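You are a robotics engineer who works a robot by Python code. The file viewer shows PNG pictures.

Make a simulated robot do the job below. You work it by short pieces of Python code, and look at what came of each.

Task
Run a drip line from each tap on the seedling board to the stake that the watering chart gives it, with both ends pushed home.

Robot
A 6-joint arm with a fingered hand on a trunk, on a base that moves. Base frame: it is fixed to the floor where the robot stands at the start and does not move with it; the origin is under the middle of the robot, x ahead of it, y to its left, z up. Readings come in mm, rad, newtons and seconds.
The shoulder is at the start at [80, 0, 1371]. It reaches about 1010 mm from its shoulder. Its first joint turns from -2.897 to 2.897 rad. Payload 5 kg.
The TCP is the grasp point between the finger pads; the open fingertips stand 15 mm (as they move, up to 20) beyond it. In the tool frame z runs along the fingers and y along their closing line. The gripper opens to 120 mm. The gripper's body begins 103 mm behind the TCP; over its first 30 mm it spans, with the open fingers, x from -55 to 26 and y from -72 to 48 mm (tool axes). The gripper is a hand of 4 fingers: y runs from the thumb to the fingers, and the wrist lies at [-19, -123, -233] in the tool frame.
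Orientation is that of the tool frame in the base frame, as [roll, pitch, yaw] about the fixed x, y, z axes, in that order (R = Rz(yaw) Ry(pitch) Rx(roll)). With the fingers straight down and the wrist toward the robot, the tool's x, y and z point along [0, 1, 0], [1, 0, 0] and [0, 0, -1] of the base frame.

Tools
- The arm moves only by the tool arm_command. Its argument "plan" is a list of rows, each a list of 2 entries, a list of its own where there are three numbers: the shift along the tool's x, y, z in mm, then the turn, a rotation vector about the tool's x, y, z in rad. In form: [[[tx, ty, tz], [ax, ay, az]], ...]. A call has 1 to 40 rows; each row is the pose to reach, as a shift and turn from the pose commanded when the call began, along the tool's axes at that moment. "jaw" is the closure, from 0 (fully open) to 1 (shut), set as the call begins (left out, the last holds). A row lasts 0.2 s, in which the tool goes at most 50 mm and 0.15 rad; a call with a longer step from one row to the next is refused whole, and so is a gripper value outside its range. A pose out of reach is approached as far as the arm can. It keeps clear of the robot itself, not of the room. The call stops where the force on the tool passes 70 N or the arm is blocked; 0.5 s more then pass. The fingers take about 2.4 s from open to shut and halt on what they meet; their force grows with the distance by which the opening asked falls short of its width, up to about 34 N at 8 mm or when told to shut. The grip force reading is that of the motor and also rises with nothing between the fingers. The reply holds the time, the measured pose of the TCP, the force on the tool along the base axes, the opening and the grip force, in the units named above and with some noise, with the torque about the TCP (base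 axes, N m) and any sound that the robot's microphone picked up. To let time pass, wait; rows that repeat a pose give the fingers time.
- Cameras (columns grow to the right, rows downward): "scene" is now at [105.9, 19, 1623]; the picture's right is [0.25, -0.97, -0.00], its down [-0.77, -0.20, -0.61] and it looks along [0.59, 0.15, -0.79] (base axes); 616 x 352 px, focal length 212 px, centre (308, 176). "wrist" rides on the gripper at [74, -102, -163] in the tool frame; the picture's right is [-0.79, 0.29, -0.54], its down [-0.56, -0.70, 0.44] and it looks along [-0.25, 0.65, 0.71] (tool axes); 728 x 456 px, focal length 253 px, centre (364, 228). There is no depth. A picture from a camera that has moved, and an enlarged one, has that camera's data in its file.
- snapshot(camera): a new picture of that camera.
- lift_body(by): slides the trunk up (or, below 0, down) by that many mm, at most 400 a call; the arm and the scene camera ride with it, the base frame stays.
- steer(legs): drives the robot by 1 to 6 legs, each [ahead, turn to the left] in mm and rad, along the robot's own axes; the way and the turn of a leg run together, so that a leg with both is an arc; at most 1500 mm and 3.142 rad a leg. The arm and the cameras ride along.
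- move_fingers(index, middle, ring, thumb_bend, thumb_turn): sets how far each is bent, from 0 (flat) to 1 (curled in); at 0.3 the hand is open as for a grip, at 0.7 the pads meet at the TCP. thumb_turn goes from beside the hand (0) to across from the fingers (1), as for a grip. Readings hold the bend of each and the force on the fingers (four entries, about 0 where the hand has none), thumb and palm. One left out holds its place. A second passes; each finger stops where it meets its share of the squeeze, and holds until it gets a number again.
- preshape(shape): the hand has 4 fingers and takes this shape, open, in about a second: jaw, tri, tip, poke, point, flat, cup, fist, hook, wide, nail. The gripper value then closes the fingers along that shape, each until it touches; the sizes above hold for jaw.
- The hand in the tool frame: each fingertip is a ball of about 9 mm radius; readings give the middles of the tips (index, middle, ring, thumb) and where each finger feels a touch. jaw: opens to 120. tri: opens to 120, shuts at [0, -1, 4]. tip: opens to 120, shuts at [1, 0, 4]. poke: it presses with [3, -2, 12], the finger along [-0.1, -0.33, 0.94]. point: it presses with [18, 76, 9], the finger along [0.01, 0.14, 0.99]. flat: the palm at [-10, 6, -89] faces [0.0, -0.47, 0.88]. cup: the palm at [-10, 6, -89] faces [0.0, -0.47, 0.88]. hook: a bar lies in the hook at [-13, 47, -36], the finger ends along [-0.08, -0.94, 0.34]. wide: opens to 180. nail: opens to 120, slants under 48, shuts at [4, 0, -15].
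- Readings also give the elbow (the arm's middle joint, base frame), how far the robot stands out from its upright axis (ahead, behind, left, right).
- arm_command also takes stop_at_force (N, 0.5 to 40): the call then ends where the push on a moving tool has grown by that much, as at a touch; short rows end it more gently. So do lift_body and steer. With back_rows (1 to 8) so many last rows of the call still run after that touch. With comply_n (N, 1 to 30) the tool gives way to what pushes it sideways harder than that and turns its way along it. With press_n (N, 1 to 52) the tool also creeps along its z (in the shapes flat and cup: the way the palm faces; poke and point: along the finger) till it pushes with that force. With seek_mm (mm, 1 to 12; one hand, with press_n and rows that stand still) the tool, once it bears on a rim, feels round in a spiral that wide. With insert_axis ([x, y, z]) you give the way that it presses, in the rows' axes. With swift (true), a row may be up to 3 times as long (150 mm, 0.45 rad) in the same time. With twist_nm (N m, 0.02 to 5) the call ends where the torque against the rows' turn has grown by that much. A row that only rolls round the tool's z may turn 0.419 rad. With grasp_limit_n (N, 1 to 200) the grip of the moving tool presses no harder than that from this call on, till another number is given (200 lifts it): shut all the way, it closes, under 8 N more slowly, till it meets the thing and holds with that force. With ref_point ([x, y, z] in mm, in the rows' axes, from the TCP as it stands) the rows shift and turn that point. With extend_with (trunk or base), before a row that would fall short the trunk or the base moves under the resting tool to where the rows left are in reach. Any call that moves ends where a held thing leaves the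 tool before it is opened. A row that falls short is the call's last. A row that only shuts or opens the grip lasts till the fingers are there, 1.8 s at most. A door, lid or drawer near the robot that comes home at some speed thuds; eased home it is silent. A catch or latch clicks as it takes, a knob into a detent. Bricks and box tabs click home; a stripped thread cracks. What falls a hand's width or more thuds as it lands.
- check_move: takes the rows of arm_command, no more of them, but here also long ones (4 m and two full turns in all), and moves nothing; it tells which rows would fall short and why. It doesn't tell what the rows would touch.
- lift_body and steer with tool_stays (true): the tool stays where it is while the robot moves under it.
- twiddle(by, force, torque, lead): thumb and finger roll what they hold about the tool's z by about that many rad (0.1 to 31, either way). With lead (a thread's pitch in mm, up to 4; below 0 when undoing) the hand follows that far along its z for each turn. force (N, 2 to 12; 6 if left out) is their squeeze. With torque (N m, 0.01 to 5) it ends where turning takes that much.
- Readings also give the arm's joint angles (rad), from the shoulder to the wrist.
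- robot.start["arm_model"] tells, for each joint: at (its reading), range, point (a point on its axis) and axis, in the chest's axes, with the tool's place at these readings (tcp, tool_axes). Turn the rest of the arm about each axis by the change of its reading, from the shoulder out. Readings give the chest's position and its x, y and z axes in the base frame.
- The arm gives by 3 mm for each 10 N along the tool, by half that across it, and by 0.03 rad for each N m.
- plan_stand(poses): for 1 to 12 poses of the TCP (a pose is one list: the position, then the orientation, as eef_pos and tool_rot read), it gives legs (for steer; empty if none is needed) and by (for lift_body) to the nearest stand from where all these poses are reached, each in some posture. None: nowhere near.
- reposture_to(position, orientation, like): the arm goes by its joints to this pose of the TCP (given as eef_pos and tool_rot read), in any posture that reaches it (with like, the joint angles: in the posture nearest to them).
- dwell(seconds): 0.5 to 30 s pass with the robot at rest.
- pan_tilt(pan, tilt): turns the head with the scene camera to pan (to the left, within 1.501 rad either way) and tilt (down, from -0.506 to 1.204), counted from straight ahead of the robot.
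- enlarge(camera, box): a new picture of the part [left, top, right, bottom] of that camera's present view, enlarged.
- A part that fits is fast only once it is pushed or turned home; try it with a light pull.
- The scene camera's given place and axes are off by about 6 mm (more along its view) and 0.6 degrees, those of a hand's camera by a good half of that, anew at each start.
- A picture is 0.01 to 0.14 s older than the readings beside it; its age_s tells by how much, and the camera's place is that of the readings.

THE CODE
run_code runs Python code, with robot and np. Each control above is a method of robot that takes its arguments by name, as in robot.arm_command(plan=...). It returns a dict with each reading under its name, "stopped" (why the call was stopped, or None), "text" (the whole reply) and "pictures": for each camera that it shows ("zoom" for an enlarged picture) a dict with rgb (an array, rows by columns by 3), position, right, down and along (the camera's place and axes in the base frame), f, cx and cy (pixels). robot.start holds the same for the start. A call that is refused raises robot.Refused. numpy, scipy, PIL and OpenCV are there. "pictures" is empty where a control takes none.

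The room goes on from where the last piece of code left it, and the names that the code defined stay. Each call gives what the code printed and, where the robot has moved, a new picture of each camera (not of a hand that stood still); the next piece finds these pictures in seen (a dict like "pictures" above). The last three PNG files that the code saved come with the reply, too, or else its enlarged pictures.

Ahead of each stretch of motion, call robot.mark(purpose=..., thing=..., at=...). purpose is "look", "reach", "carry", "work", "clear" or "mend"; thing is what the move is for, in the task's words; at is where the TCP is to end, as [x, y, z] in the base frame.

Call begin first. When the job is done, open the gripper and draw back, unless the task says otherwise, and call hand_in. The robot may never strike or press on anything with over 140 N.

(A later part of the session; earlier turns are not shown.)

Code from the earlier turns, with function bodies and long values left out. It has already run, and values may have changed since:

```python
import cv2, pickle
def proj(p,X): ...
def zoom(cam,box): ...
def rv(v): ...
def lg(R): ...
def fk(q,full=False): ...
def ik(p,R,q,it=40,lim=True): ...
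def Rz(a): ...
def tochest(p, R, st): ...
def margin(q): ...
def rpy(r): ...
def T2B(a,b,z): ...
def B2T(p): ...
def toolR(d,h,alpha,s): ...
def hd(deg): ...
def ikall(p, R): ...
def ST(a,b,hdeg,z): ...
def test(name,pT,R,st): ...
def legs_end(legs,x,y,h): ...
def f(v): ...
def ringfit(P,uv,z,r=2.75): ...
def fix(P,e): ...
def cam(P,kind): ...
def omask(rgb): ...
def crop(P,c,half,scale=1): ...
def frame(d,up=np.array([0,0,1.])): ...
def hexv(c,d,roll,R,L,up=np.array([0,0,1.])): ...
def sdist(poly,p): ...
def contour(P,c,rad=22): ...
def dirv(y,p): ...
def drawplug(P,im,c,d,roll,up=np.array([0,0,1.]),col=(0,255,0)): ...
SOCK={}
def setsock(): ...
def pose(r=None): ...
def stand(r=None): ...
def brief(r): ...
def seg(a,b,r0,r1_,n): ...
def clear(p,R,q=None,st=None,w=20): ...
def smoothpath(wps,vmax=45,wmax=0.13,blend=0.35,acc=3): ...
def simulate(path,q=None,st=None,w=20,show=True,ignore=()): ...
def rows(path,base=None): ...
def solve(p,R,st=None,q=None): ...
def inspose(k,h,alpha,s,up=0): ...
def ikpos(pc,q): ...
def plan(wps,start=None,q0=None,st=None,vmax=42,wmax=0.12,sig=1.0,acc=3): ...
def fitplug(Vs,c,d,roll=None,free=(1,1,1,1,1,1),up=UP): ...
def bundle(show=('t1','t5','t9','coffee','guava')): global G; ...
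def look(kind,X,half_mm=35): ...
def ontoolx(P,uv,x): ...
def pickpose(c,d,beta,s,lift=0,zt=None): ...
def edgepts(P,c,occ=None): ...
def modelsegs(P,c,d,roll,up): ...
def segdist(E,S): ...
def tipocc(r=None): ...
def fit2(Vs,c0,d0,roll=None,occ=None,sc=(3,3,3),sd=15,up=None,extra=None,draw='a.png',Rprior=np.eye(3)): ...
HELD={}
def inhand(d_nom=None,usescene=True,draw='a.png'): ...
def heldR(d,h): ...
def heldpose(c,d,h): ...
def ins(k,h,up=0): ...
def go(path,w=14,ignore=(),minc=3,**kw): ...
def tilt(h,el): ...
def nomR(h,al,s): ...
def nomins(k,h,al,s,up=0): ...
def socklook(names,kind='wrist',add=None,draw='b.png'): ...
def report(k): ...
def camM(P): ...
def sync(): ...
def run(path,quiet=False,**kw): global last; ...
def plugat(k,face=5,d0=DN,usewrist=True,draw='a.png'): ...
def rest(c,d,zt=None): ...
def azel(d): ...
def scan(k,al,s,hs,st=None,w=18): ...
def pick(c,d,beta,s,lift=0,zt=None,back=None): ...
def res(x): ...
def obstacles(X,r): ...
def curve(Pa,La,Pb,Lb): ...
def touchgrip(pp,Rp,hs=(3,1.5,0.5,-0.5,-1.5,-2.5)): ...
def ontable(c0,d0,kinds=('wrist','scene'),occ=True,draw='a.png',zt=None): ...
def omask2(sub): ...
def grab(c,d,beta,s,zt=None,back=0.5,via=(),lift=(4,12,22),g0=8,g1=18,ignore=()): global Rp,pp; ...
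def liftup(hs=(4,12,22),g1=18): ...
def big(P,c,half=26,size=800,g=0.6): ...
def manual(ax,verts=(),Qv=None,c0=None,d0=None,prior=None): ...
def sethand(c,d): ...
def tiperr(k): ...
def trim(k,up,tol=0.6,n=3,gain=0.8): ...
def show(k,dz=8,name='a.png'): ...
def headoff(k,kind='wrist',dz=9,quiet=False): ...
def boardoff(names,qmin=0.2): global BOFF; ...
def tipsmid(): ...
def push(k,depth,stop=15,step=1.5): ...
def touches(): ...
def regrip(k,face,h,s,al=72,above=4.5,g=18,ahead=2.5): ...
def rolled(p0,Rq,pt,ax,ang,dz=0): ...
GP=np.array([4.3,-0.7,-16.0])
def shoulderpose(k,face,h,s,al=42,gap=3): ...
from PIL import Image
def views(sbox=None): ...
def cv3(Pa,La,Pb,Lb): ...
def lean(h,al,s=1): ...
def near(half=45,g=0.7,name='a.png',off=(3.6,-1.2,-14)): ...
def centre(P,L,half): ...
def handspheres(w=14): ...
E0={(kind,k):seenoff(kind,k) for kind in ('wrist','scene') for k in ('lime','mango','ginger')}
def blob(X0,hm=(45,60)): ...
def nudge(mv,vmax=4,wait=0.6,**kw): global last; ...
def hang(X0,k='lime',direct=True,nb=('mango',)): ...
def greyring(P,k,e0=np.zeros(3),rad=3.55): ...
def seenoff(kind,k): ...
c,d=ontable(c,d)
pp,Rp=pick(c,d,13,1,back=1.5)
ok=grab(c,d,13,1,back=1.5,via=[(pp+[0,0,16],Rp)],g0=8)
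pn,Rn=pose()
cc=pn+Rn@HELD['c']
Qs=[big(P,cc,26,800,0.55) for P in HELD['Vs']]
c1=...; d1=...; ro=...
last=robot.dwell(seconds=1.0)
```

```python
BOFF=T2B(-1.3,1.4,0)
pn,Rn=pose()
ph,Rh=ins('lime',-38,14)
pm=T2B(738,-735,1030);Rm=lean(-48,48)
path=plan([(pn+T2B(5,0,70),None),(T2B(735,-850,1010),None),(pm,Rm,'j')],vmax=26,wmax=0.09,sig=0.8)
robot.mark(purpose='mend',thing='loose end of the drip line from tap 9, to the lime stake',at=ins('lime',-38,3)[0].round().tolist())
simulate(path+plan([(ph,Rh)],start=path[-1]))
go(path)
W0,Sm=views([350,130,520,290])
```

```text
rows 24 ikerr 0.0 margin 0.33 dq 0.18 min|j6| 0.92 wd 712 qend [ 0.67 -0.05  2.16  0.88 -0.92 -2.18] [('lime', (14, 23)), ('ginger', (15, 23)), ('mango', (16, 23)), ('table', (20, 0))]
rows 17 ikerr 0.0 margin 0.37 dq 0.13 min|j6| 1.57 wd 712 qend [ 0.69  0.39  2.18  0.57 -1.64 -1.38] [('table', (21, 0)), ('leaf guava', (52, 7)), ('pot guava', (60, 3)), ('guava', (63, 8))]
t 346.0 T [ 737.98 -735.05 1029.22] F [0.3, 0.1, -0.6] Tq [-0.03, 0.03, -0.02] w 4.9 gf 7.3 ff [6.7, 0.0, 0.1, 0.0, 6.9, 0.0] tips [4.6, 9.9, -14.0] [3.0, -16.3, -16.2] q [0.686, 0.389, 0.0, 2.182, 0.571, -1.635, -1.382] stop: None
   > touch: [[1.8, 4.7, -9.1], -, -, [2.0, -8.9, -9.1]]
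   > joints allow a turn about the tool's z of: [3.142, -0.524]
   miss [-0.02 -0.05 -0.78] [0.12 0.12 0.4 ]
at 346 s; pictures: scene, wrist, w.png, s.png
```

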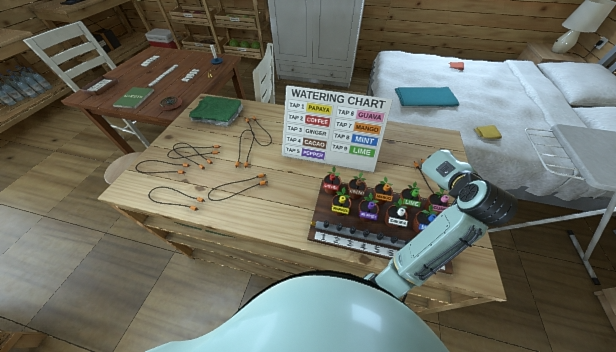

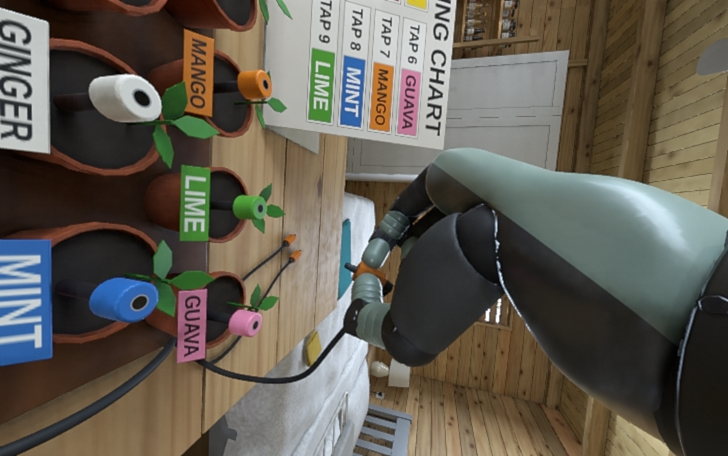

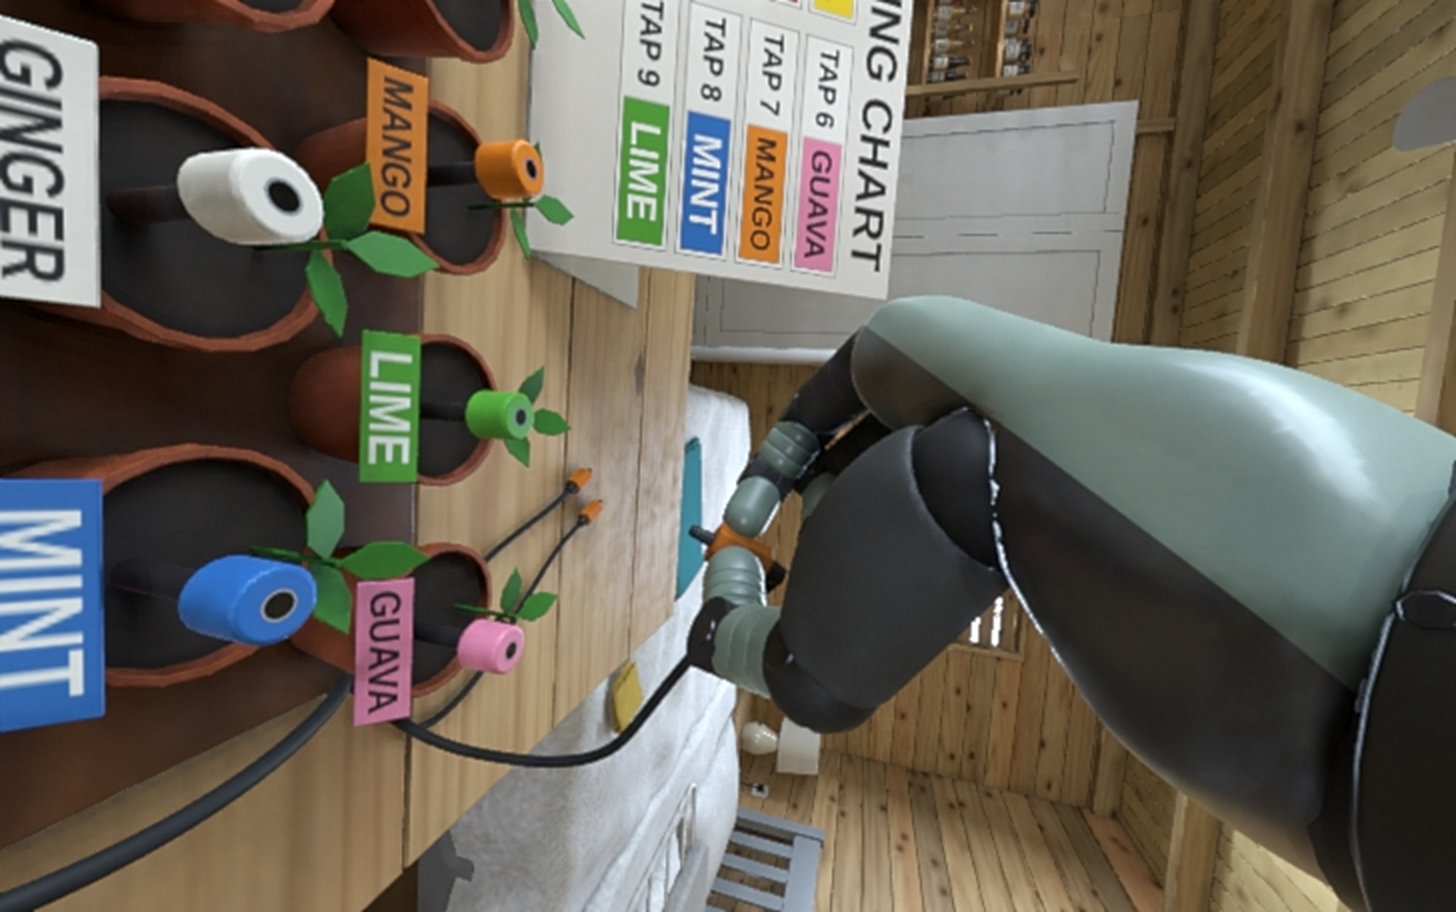

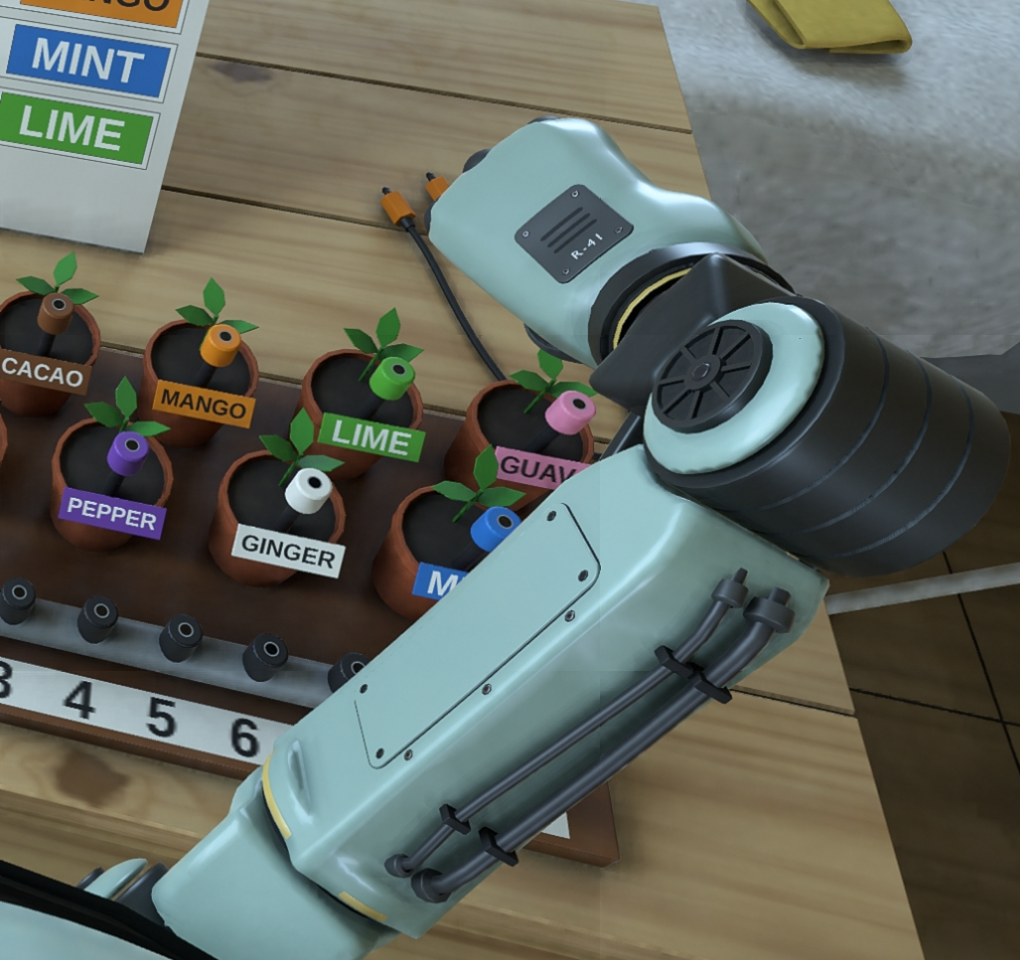

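```python
H=-38
ph,Rh=ins('lime',H,14)
path=plan([(ph+T2B(2,-4,22),Rh,'j'),(ph,Rh)],vmax=14,wmax=0.07,sig=0.6)
go(path,ignore=('lime',))
inhand(usescene=False);boardoff(['lime','mango','ginger']);print(B2T(tiperr('lime')));report('lime')
Qw=show('lime',name='b.png')
views()
```

```text
rows 12 ikerr 0.0 margin 0.34 dq 0.10 min|j6| 0.92 wd 425 qend [ 0.67 -0.05  2.16  0.88 -0.92 -2.18] [('ginger', (15, 11)), ('mango', (16, 11)), ('leaf ginger', (21, 11)), ('leaf mint', (21, 11))]
t 348.8 T [ 736.97 -695.96  967.92] F [-0.4, 0.9, 0.0] Tq [-0.02, -0.02, -0.02] w 5.5 gf 7.1 ff [6.8, 0.0, 0.0, 0.1, 7.2, 0.0] tips [5.4, 10.0, -15.3] [3.0, -15.9, -16.6] q [0.66, -0.045, 0.0, 2.157, 0.867, -0.908, -2.178] stop: None
   > touch: [[1.5, 4.3, -9.9], -, -, [4.0, -9.3, -9.2]]
   > joints allow a turn about the tool's z of: [0.873, -1.745]
   miss [ 2.83 -2.6  -0.98] [-0.37 -0.07 -0.15]
held c [-1.51 -1.92 -7.57] rel. tips [-5.71  1.03  8.38] alpha 80.1 yaw 4.0 roll 13 cost 0.211 off [0. 0.] tip [18.14 -0.52 -4.13]
  head lime offset 0.90 radius 9.40 q 0.69 dir 84.4
  head mango offset 0.45 radius 9.85 q 0.14 dir 113.2
  head ginger offset 1.15 radius 9.55 q 0.81 dir 107.3
  board offset [-0.59  0.98  0.  ] resid [ 0.02 -0.04]
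[ 8.18 -4.93  5.49]
   tip-socket [ 7.59 -3.95  5.49] face [ 7.06 -4.52 14.45] lean deg [3.38 3.64]
at 349 s; pictures: scene, wrist, a.png, b.png, w.png
```

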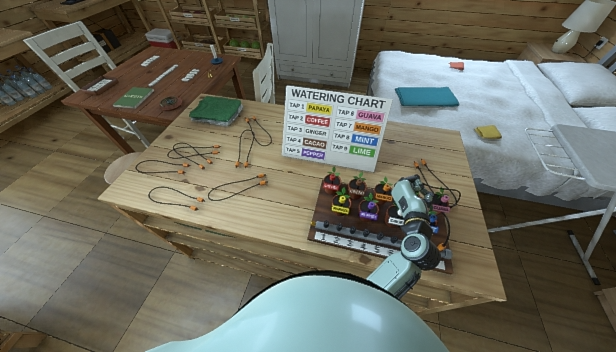

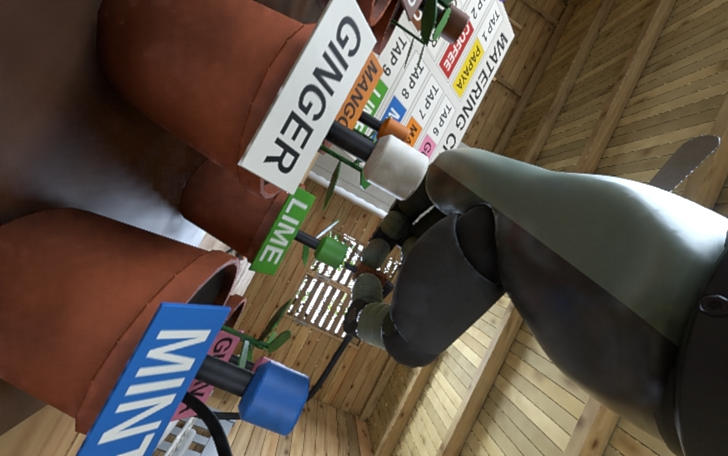

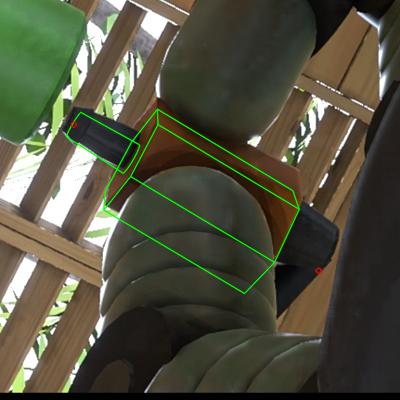

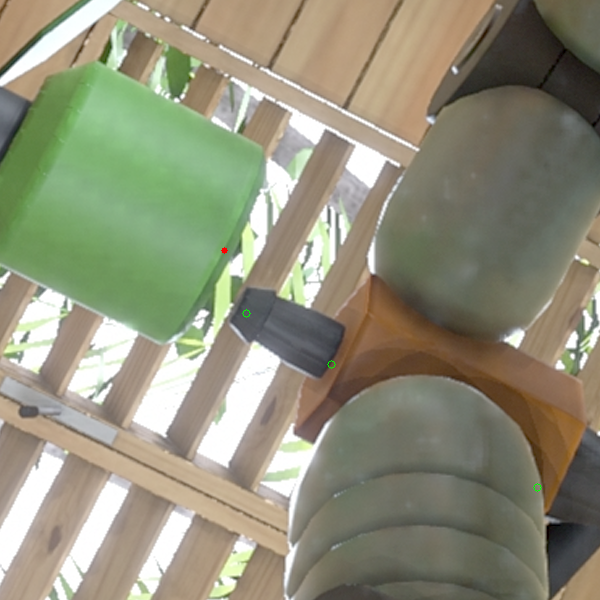

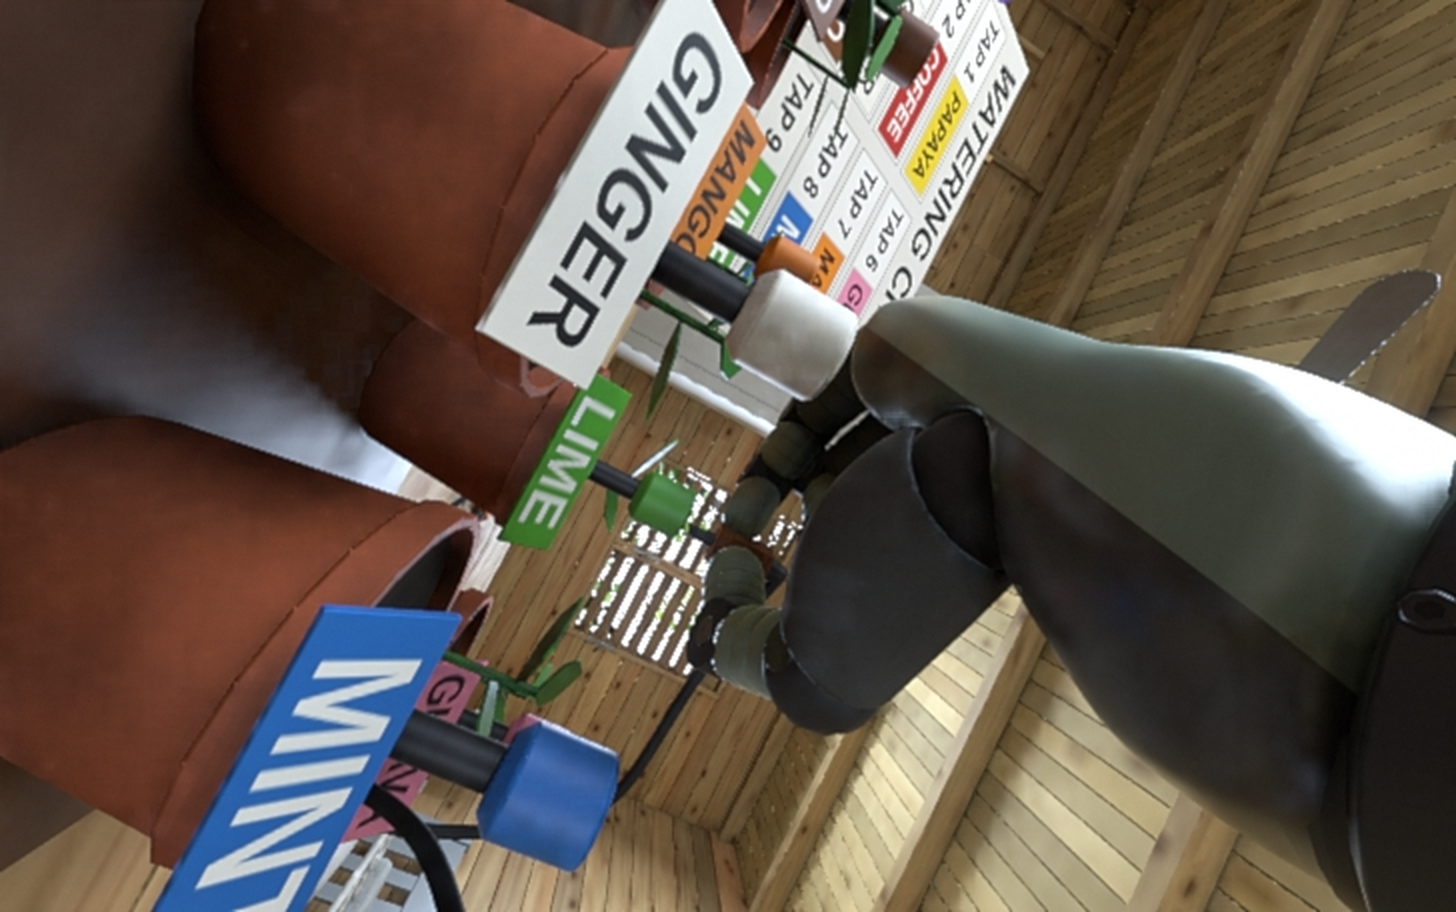

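```python
cP=np.array([0.62,-2.08,-11.72]);al_,yw=np.radians(80.3),np.radians(-1.3);dP=np.array([np.sin(al_)*np.cos(yw),np.sin(yw),np.cos(al_)*np.cos(yw)])
pn,Rn=pose();cc=pn+Rn@cP
Q0w=big(look('wrist',cc,28),cc,26,800,0.5);im=Q0w['show'].copy()
for t_ in (20,11,-19): u=proj(Q0w,cc+t_*(Rn@dP));cv2.circle(im,(int(u[0]),int(u[1])),4,(0,255,0),1)
Q1=big(look('scene',cc,45),cc,40,800,0.6)
Image.fromarray(np.hstack([im,Q1['show']])).save('a.png')
```

```text
at 349 s; pictures: a.png
```

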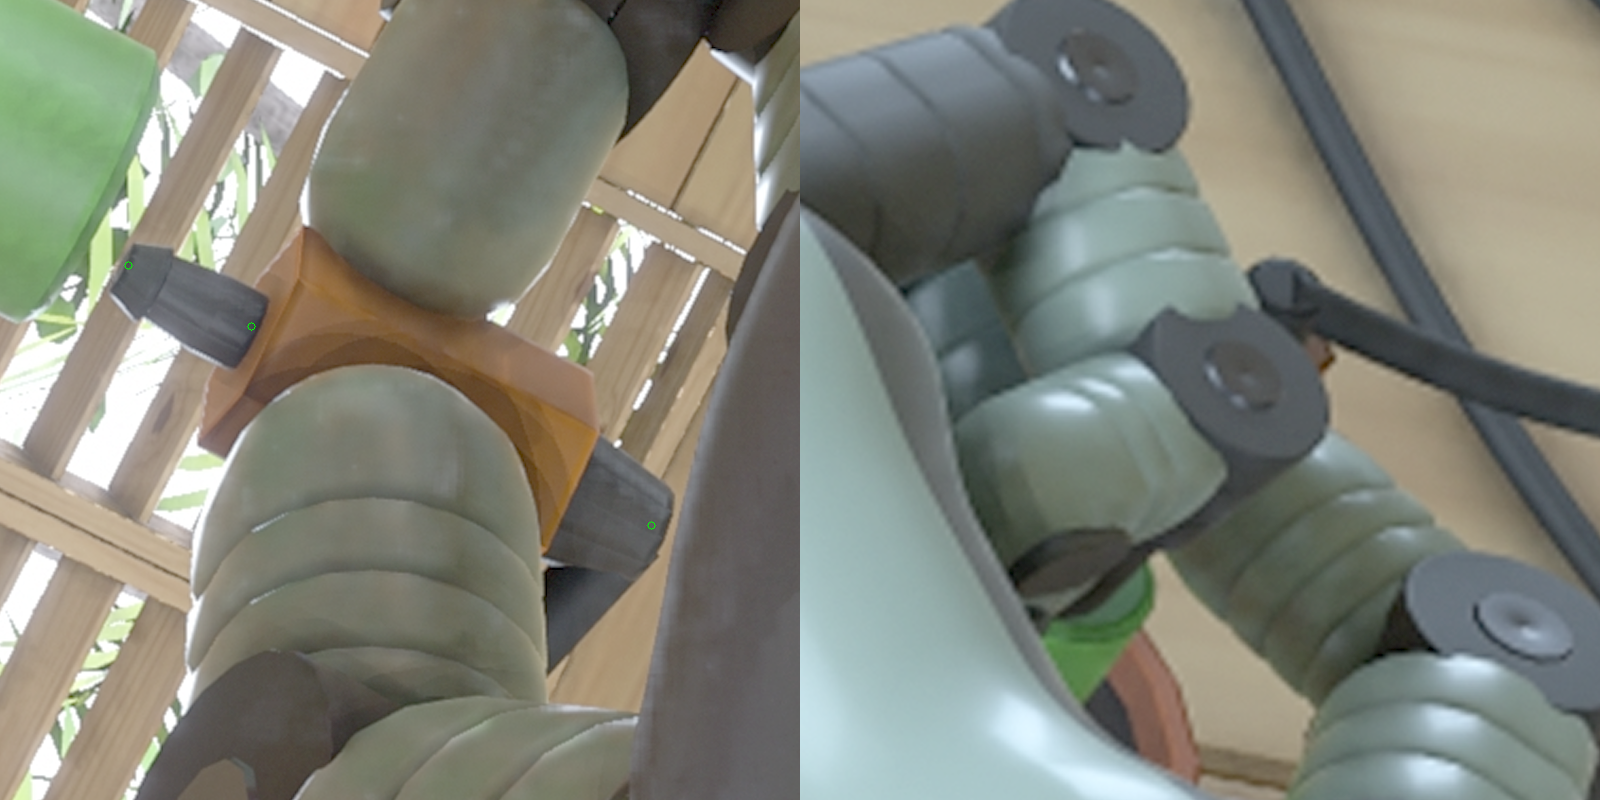

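```python
c1,d1,ro=manual([(Q0w,20,(123,268),3),(Q0w,11,(247,328),5),(Q0w,-19,(662,526),8),(Q1,-19,(483,283),10)],[(305,228),(302,283),(592,374),(598,432),(198,443),(212,372)],Q0w,cc,Rn@dP,prior=lambda c,d:np.r_[(c-cc)/1.0,(d-Rn@dP)/0.05])
sethand(c1,d1);print(B2T(tiperr('lime')));report('lime')
print('scene lime off',B2T(E0['scene','lime']),'ginger/mango',B2T(seenoff('scene','mango')))
```

```text
resid [ 1.4  0.5  0.7  0.6 -1.5  0.5  0.3  0.5 -0.2 -1.7 -1.3 -0.   1.  -1.3  0.5  0.8 -0.5 -0.2 -1.2  0.9  0.7 -0.1  0.2  0.1  0.1 -0. ]
held [  0.33  -1.97 -11.06] alpha 80.1 yaw -1.0
[ 4.14 -4.    4.18]
   tip-socket [ 3.55 -3.02  4.18] face [ 3.51 -2.98 13.18] lean deg [ 0.24 -0.3 ]
scene lime off [-1.34  1.48  0.  ] ginger/mango [-1.19  1.34  0.  ]
at 349 s; pictures: 1312_zoom.png
```

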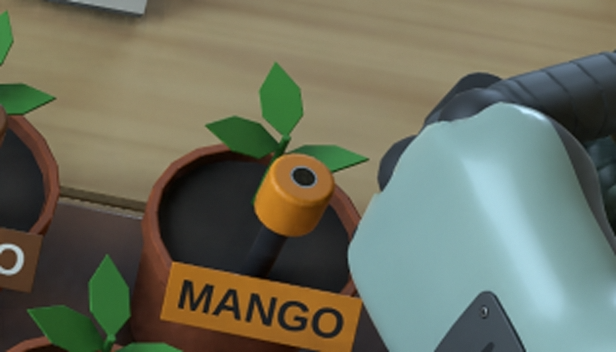

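```python
nudge(T2B(-4.6,4.0,-0.8),vmax=3,wait=0.2)
boardoff(['lime','mango','ginger']);print(B2T(tiperr('lime')))
def both(k,name='a.png',sh=35):
    pn,Rn=pose();cc=pn+Rn@HELD['c'];dd=Rn@HELD['d'];X=SOCK[k]+[0,0,8]
    Qa=big(look('wrist',X,30),X,24,700,0.55);Qb=big(look('scene',X+[0,0,8],45),X+[0,0,8],sh,700,0.6);ims=[]
    for Q in (Qa,Qb):
        im=Q['show'].copy()
        for t_ in (20,11,-19): u=proj(Q,cc+t_*dd);cv2.circle(im,(int(u[0]),int(u[1])),4,(0,255,0),1)
        for z_ in (0,-6,-12,SOCK[k][2]*0+(cc-19*dd-SOCK[k])[2]): u=proj(Q,SOCK[k]+(BOFF if Q is Qa else EB)+[0,0,z_]);cv2.circle(im,(int(u[0]),int(u[1])),3,(255,0,0),-1)
        ims.append(im)
    Image.fromarray(np.hstack(ims)).save(name);return Qa,Qb
EB=T2B(-1.3,1.45,0)
Qa,Qb=both('lime')
```

```text
moved [-6.15  3.26  0.2 ] F [-0.6, -0.1, 0.2] None
  head lime offset 0.95 radius 9.50 q 0.69 dir 83.5
  head mango offset 0.75 radius 10.00 q 0.15 dir 111.7
  head ginger offset 1.55 radius 9.65 q 0.91 dir 104.6
  board offset [-1.31  1.17  0.  ] resid [ 0.06 -0.09]
[-1.28 -0.92  4.38]
at 350 s; pictures: scene, wrist, a.png
```

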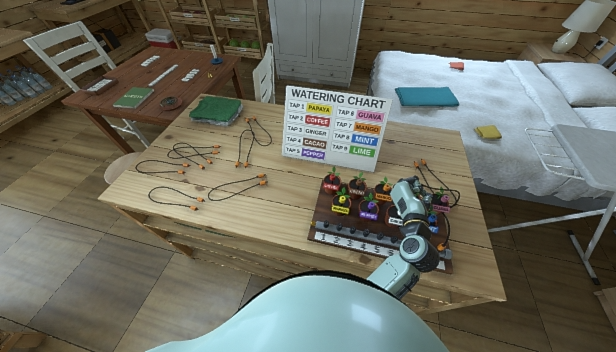

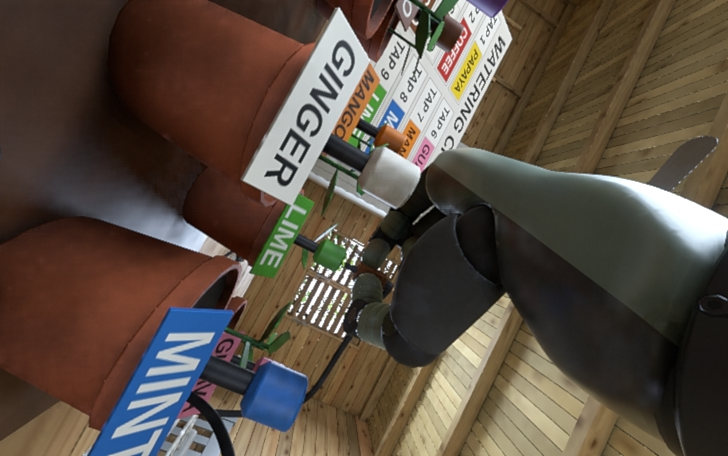

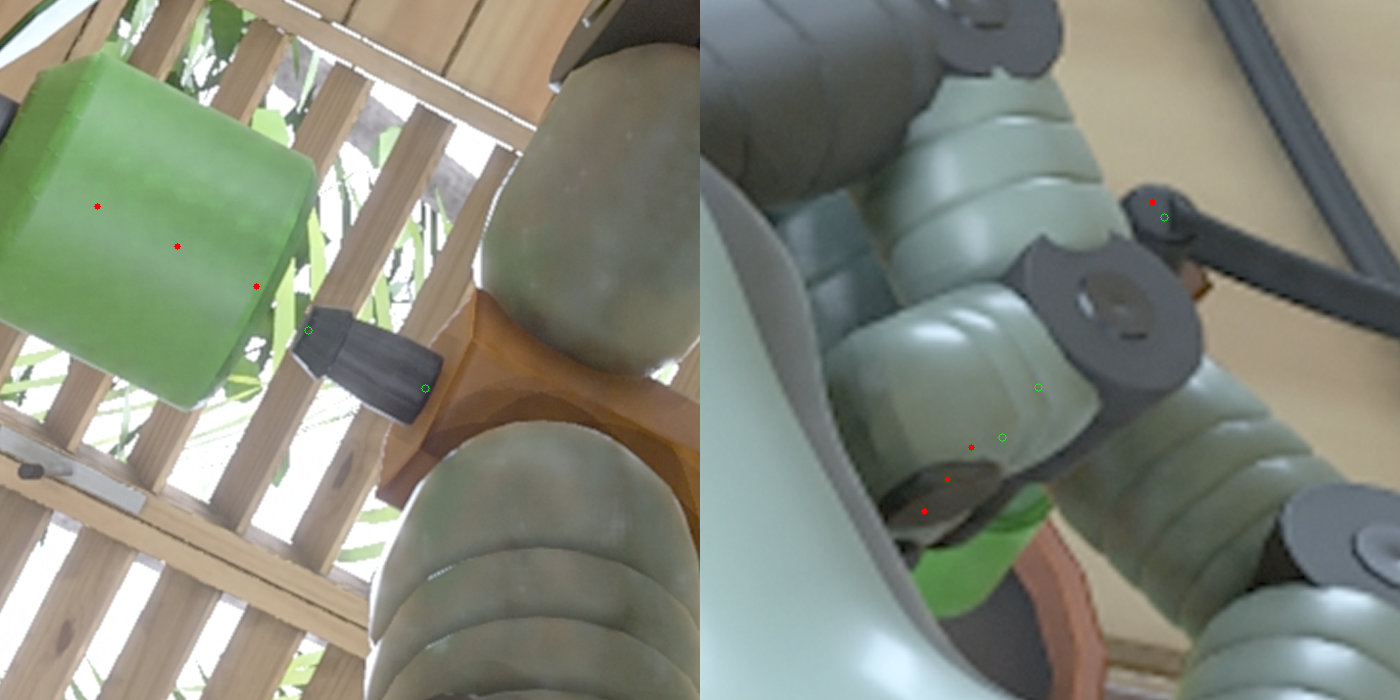

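```python
def lower(k,corr,depth=6.0,stop=6,g=13):
    pn,Rn=pose();h=tiperr(k)[2];zs=list(np.linspace(0,h+depth,int(np.ceil((h+depth)/1.6))+1)[1:])
    run([(pn+corr*min(1,(z_+0.8)/max(h-0.5,1.5))-[0,0,z_],Rn) for z_ in zs+[zs[-1]]*2],stop_at_force=stop,grasp_limit_n=g);print('tip',B2T(tiperr(k)))
lower('lime',T2B(0.9,1.0,0))
Qa,Qb=both('lime')
```

```text
t 351.9 T [ 731.54 -691.64  960.21] F [-1.2, -1.5, 5.8] Tq [-0.03, 0.07, 0.01] w 4.5 gf 12.5 ff [10.3, 0.0, 0.1, 0.0, 11.9, 0.1] tips [5.1, 9.9, -14.0] [1.9, -16.4, -16.5] q [0.656, -0.07, 0.0, 2.154, 0.881, -0.888, -2.203] stop: None
   > mean force: [0.08, -1.03, 4.43]
   > touch: [[2.0, 3.9, -8.7], -, -, [3.4, -9.1, -8.1]]
   > joints allow a turn about the tool's z of: [0.873, -1.745]
   miss [-0.18  0.05  2.46] [-0.08 -0.04 -0.04]
tip [-0.55  0.11 -3.55]
at 352 s; pictures: scene, wrist, a.png
```

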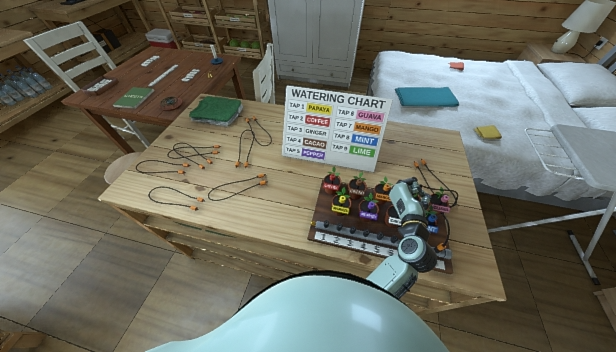

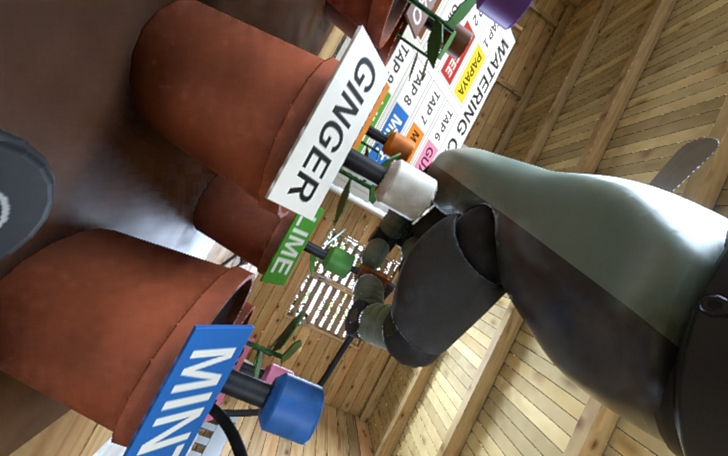

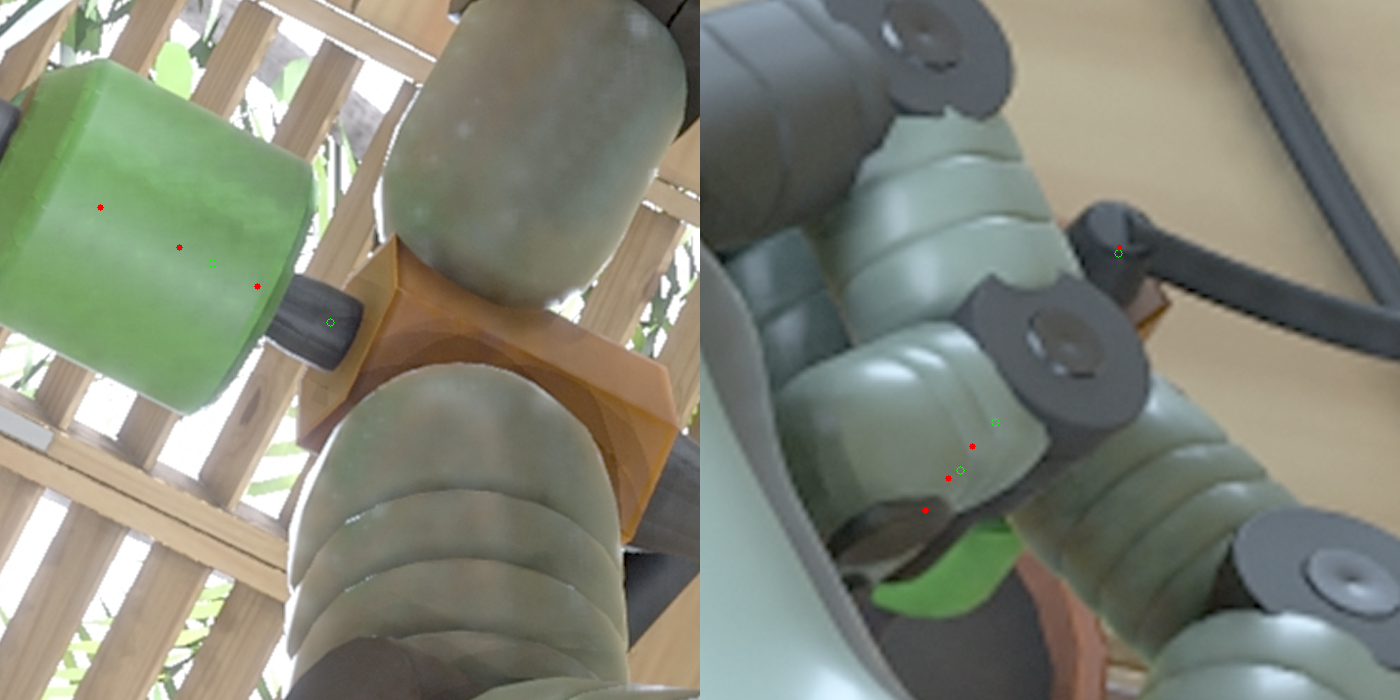

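```python
pn,Rn=pose()
run([(pn+T2B(-0.15*z_,0.15*z_,-z_),Rn) for z_ in (1.2,2.4,3.6,4.6,4.6,4.6)],stop_at_force=7,grasp_limit_n=15);print('tip',B2T(tiperr('lime')))
Qa,Qb=both('lime')
```

```text
t 353.5 T [ 732.07 -691.08  956.94] F [2.6, -2.2, 8.6] Tq [0.03, 0.06, 0.04] w 4.4 gf 14.9 ff [12.7, 0.0, 0.0, 0.0, 14.7, 0.1] tips [6.8, 9.0, -13.2] [1.7, -15.1, -15.4] q [0.656, -0.075, 0.0, 2.149, 0.89, -0.88, -2.217] stop: None
   > mean force: [2.18, -1.27, 9.07]
   > touch: [[5.1, 4.2, -7.4], -, -, [5.0, -9.2, -8.4]]
   > joints allow a turn about the tool's z of: [0.873, -1.745]
   miss [ 1.22 -0.13  1.33] [ 0.07 -0.14 -0.01]
tip [ 0.03  0.67 -6.84]
at 354 s; pictures: scene, wrist, a.png
```

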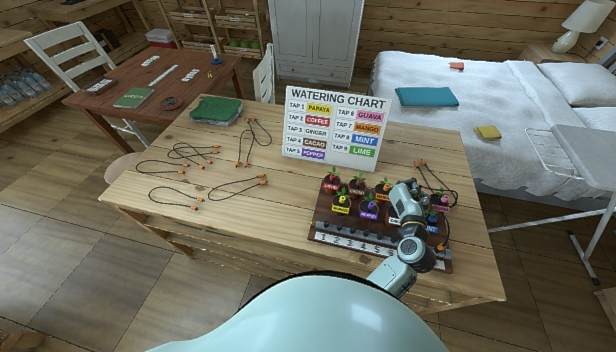

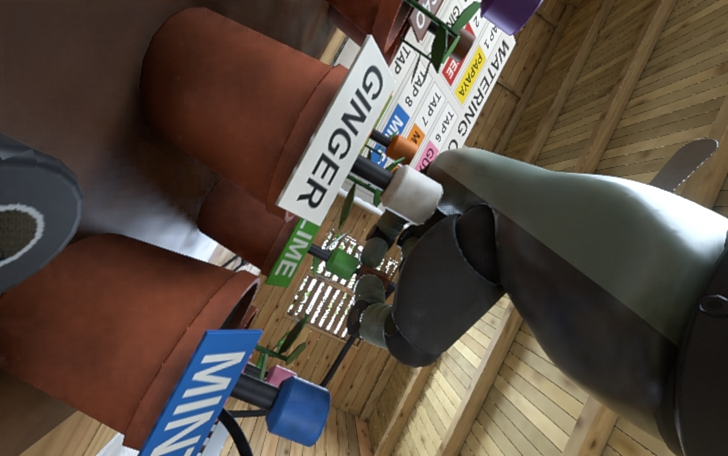

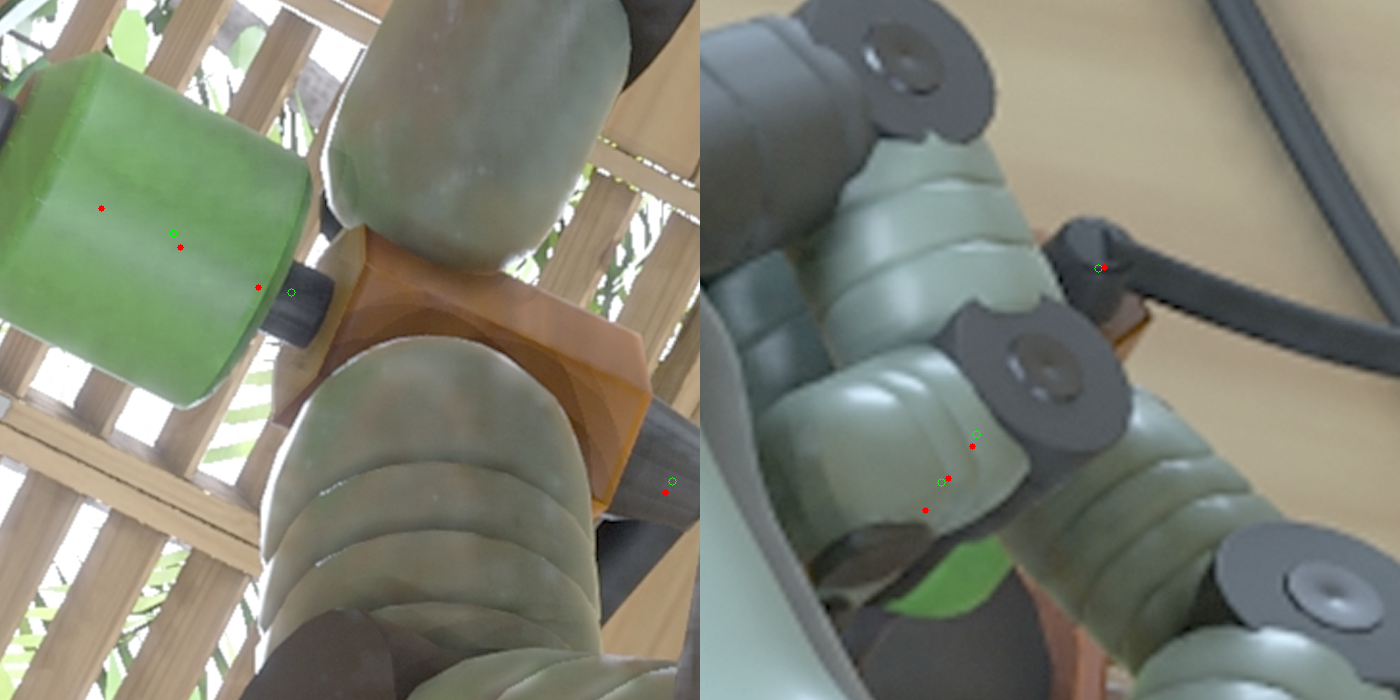

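```python
pn,Rn=pose()
run([(pn+[0,0,z_],Rn) for z_ in (1.2,2.4,2.8,2.8)],jaw=0.8,quiet=True)
ps,Rs=shoulderpose('lime',4.2,-45,1)
pn,Rn=pose();mid=rv(lg(Rs@Rn.T)*0.4)@Rn;pmid=pn+Rn@GP+(ps+Rs@GP-pn-Rn@GP)*0.45-mid@GP
path=plan([(pmid,mid),(ps,Rs)],vmax=10,wmax=0.08,sig=0.6)
robot.mark(purpose='mend',thing='drip line end in the lime stake',at=ps.round().tolist())
go(path,w=24,ignore=('lime',),minc=1)
print('tips mid',B2T(tipsmid()-SOCK['lime']-BOFF))
c,d=plugat('lime',4.2);Z=near(35,0.6,'b.png');views()
```

```text
rows 11 ikerr 0.0 margin 0.35 dq 0.12 min|j6| 0.91 wd 426 qend [ 0.65  0.31  2.16  0.59 -1.64 -1.38] [('mango', (5, 0)), ('ginger', (6, 0)), ('leaf mint', (9, 0)), ('leaf ginger', (11, 0))]
t 357.3 T [ 730.94 -696.47  977.57] F [0.4, -0.6, -0.2] Tq [-0.01, 0.0, 0.02] w 23.6 gf 0.0 ff [0.0, 0.0, 0.1, 0.1, 0.1, 0.0] tips [3.5, 21.0, -14.4] [3.2, -21.6, -16.8] q [0.644, 0.304, 0.0, 2.175, 0.583, -1.635, -1.37] stop: None
   > joints allow a turn about the tool's z of: [3.142, -0.524]
   miss [-1.68 -1.13  1.13] [ 0.11 -0.16 -0.14]
tips mid [-1.08 -1.17 41.66]
   plug at lime face [-0.63  0.92  3.41] lean [-3.13 -2.28] cost 0.140 off [-0.09  0.61]
at 357 s; pictures: scene, wrist, a.png, b.png, w.png
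```

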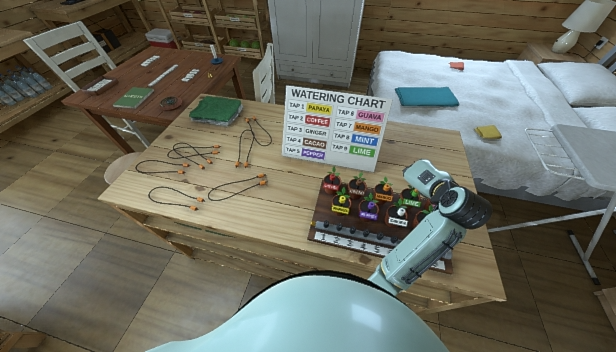

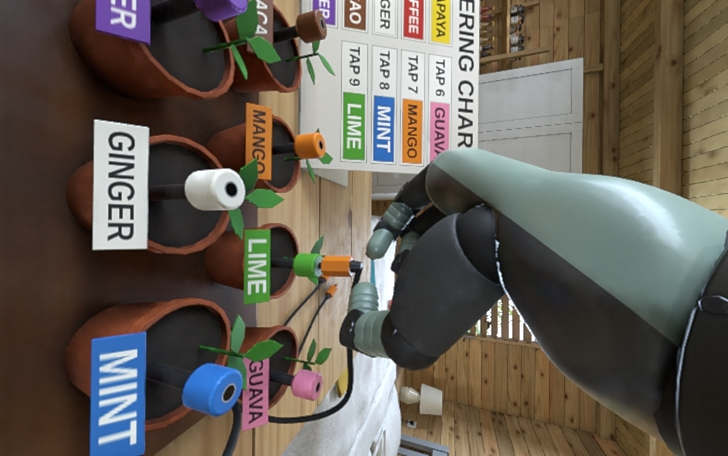

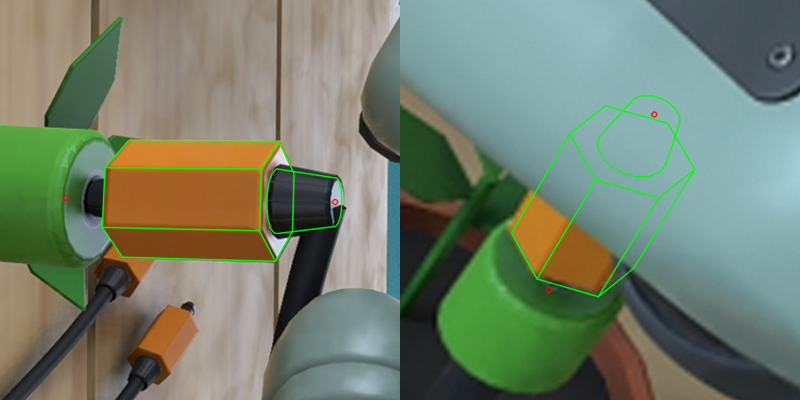

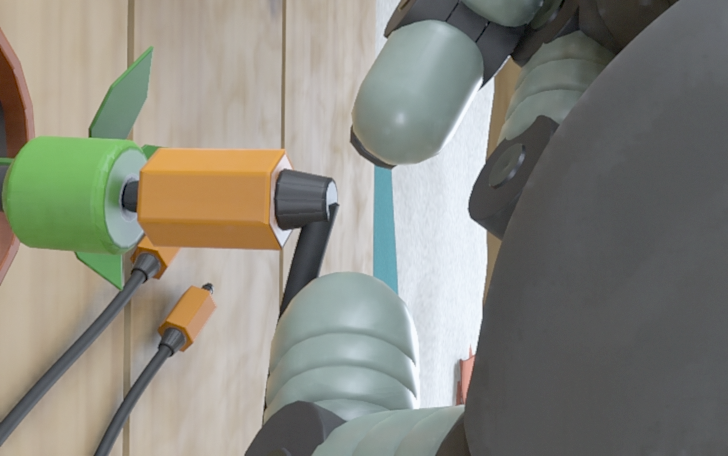

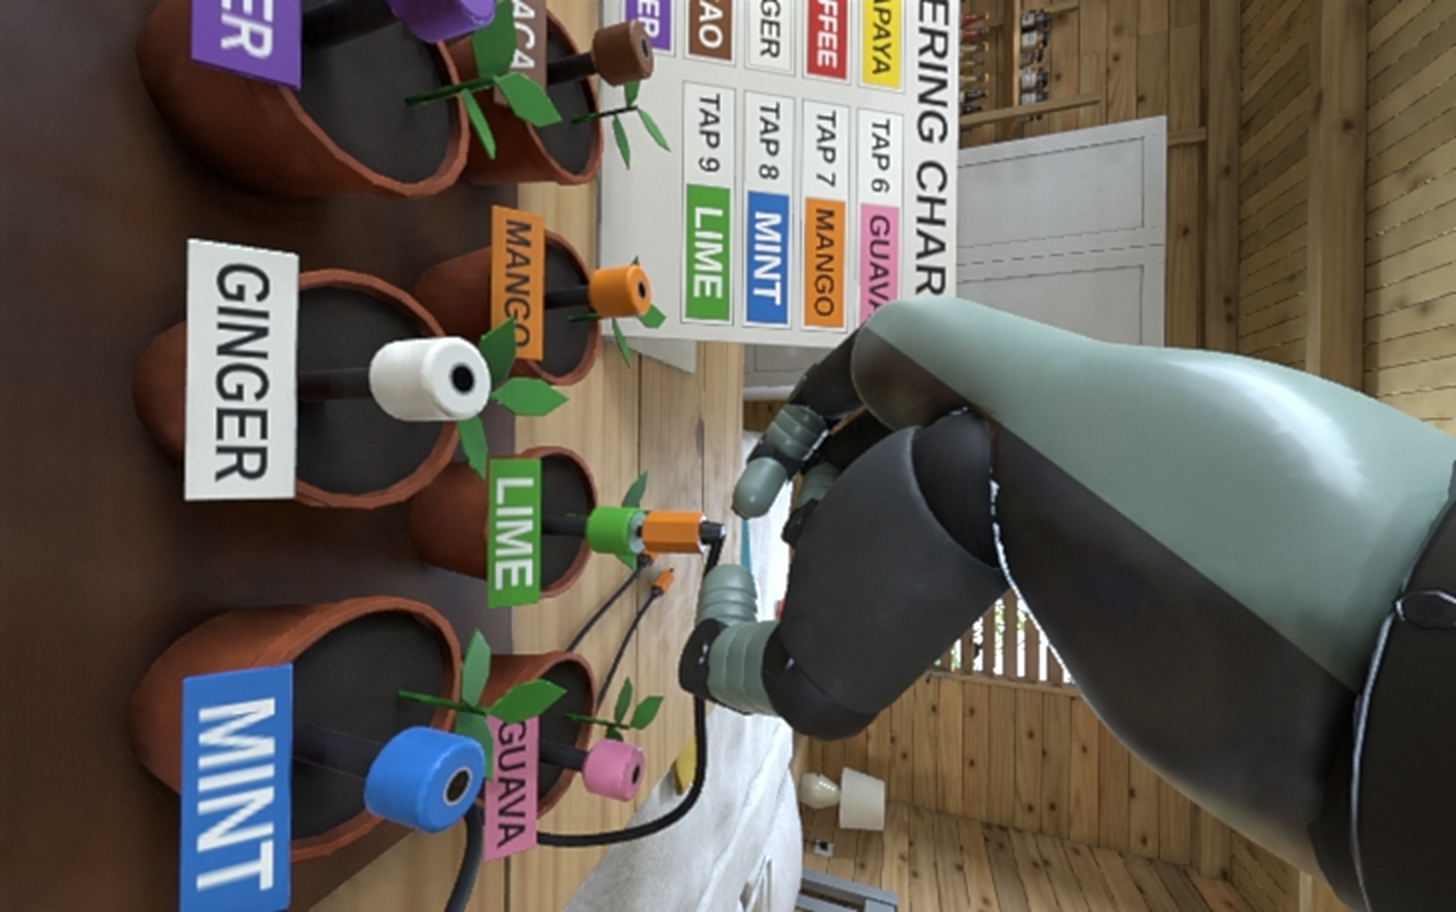

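```python
def seat(k,face,top=None,depth=15):
    pn,Rn=pose();tgt=(SOCK[k]+BOFF if top is None else np.r_[top[:2],SOCK[k][2]])+[0,0,face+33.3]-Rn[:,2]*[1,1,0]*0.7
    mv=tgt-tipsmid();print('move',B2T(mv))
    run([(pn+mv*t_,Rn) for t_ in (0.4,0.8,1,1,1,1,1)],jaw=1.0,grasp_limit_n=8,quiet=True);print('tips mid',B2T(tipsmid()-SOCK[k]-BOFF),last['grip_width'],last['finger forces']);touches()
seat('lime',3.7,top=c-13*d)
Z=near(30,0.6,'b.png')
```

```text
move [ 2.73  2.2  -4.66]
tips mid [ 0.3  -0.61 37.54] 0.0 [6.9, 0.0, 0.1, 0.0, 4.3, 0.1]
   touch offsets [ 5.2 -6.3  7.4] [3.9 5.7 2.2]
at 359 s; pictures: scene, wrist, b.png
```

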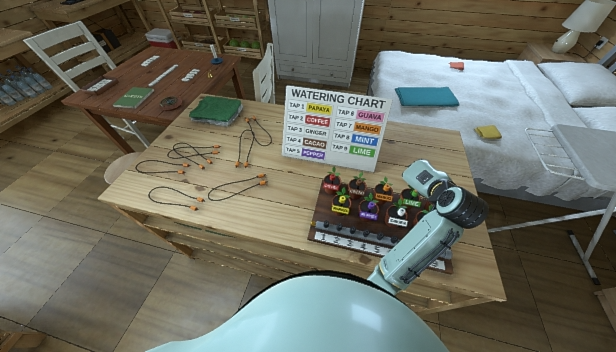

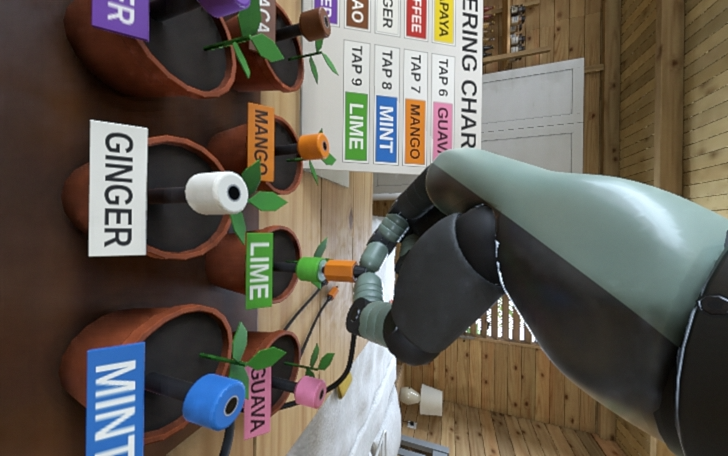

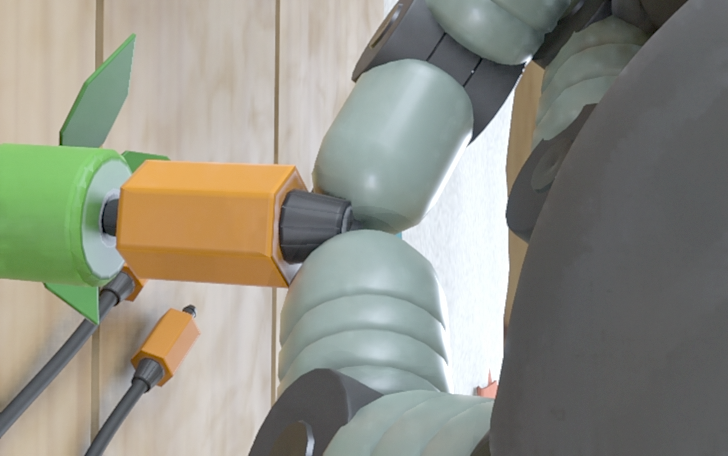

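```python
c,d=plugat('lime',3.7);pn,Rn=pose();print(last['fingertips'])
for t_ in (-11,-19): print((c+t_*d-pn)@Rn)
```

```text
plug at lime face [-2.67  1.3   5.71] lean [ 2.17 -1.97] cost 0.103 off [0.2  0.71]
[[4.8, 7.1, -14.0], [-11.0, -4.7, -63.6], [-33.1, -7.6, -71.6], [1.8, -13.3, -16.7]]
[11.99 -4.29 -9.99]
[  6.92  -3.92 -16.17]
at 359 s; pictures: a.png
```

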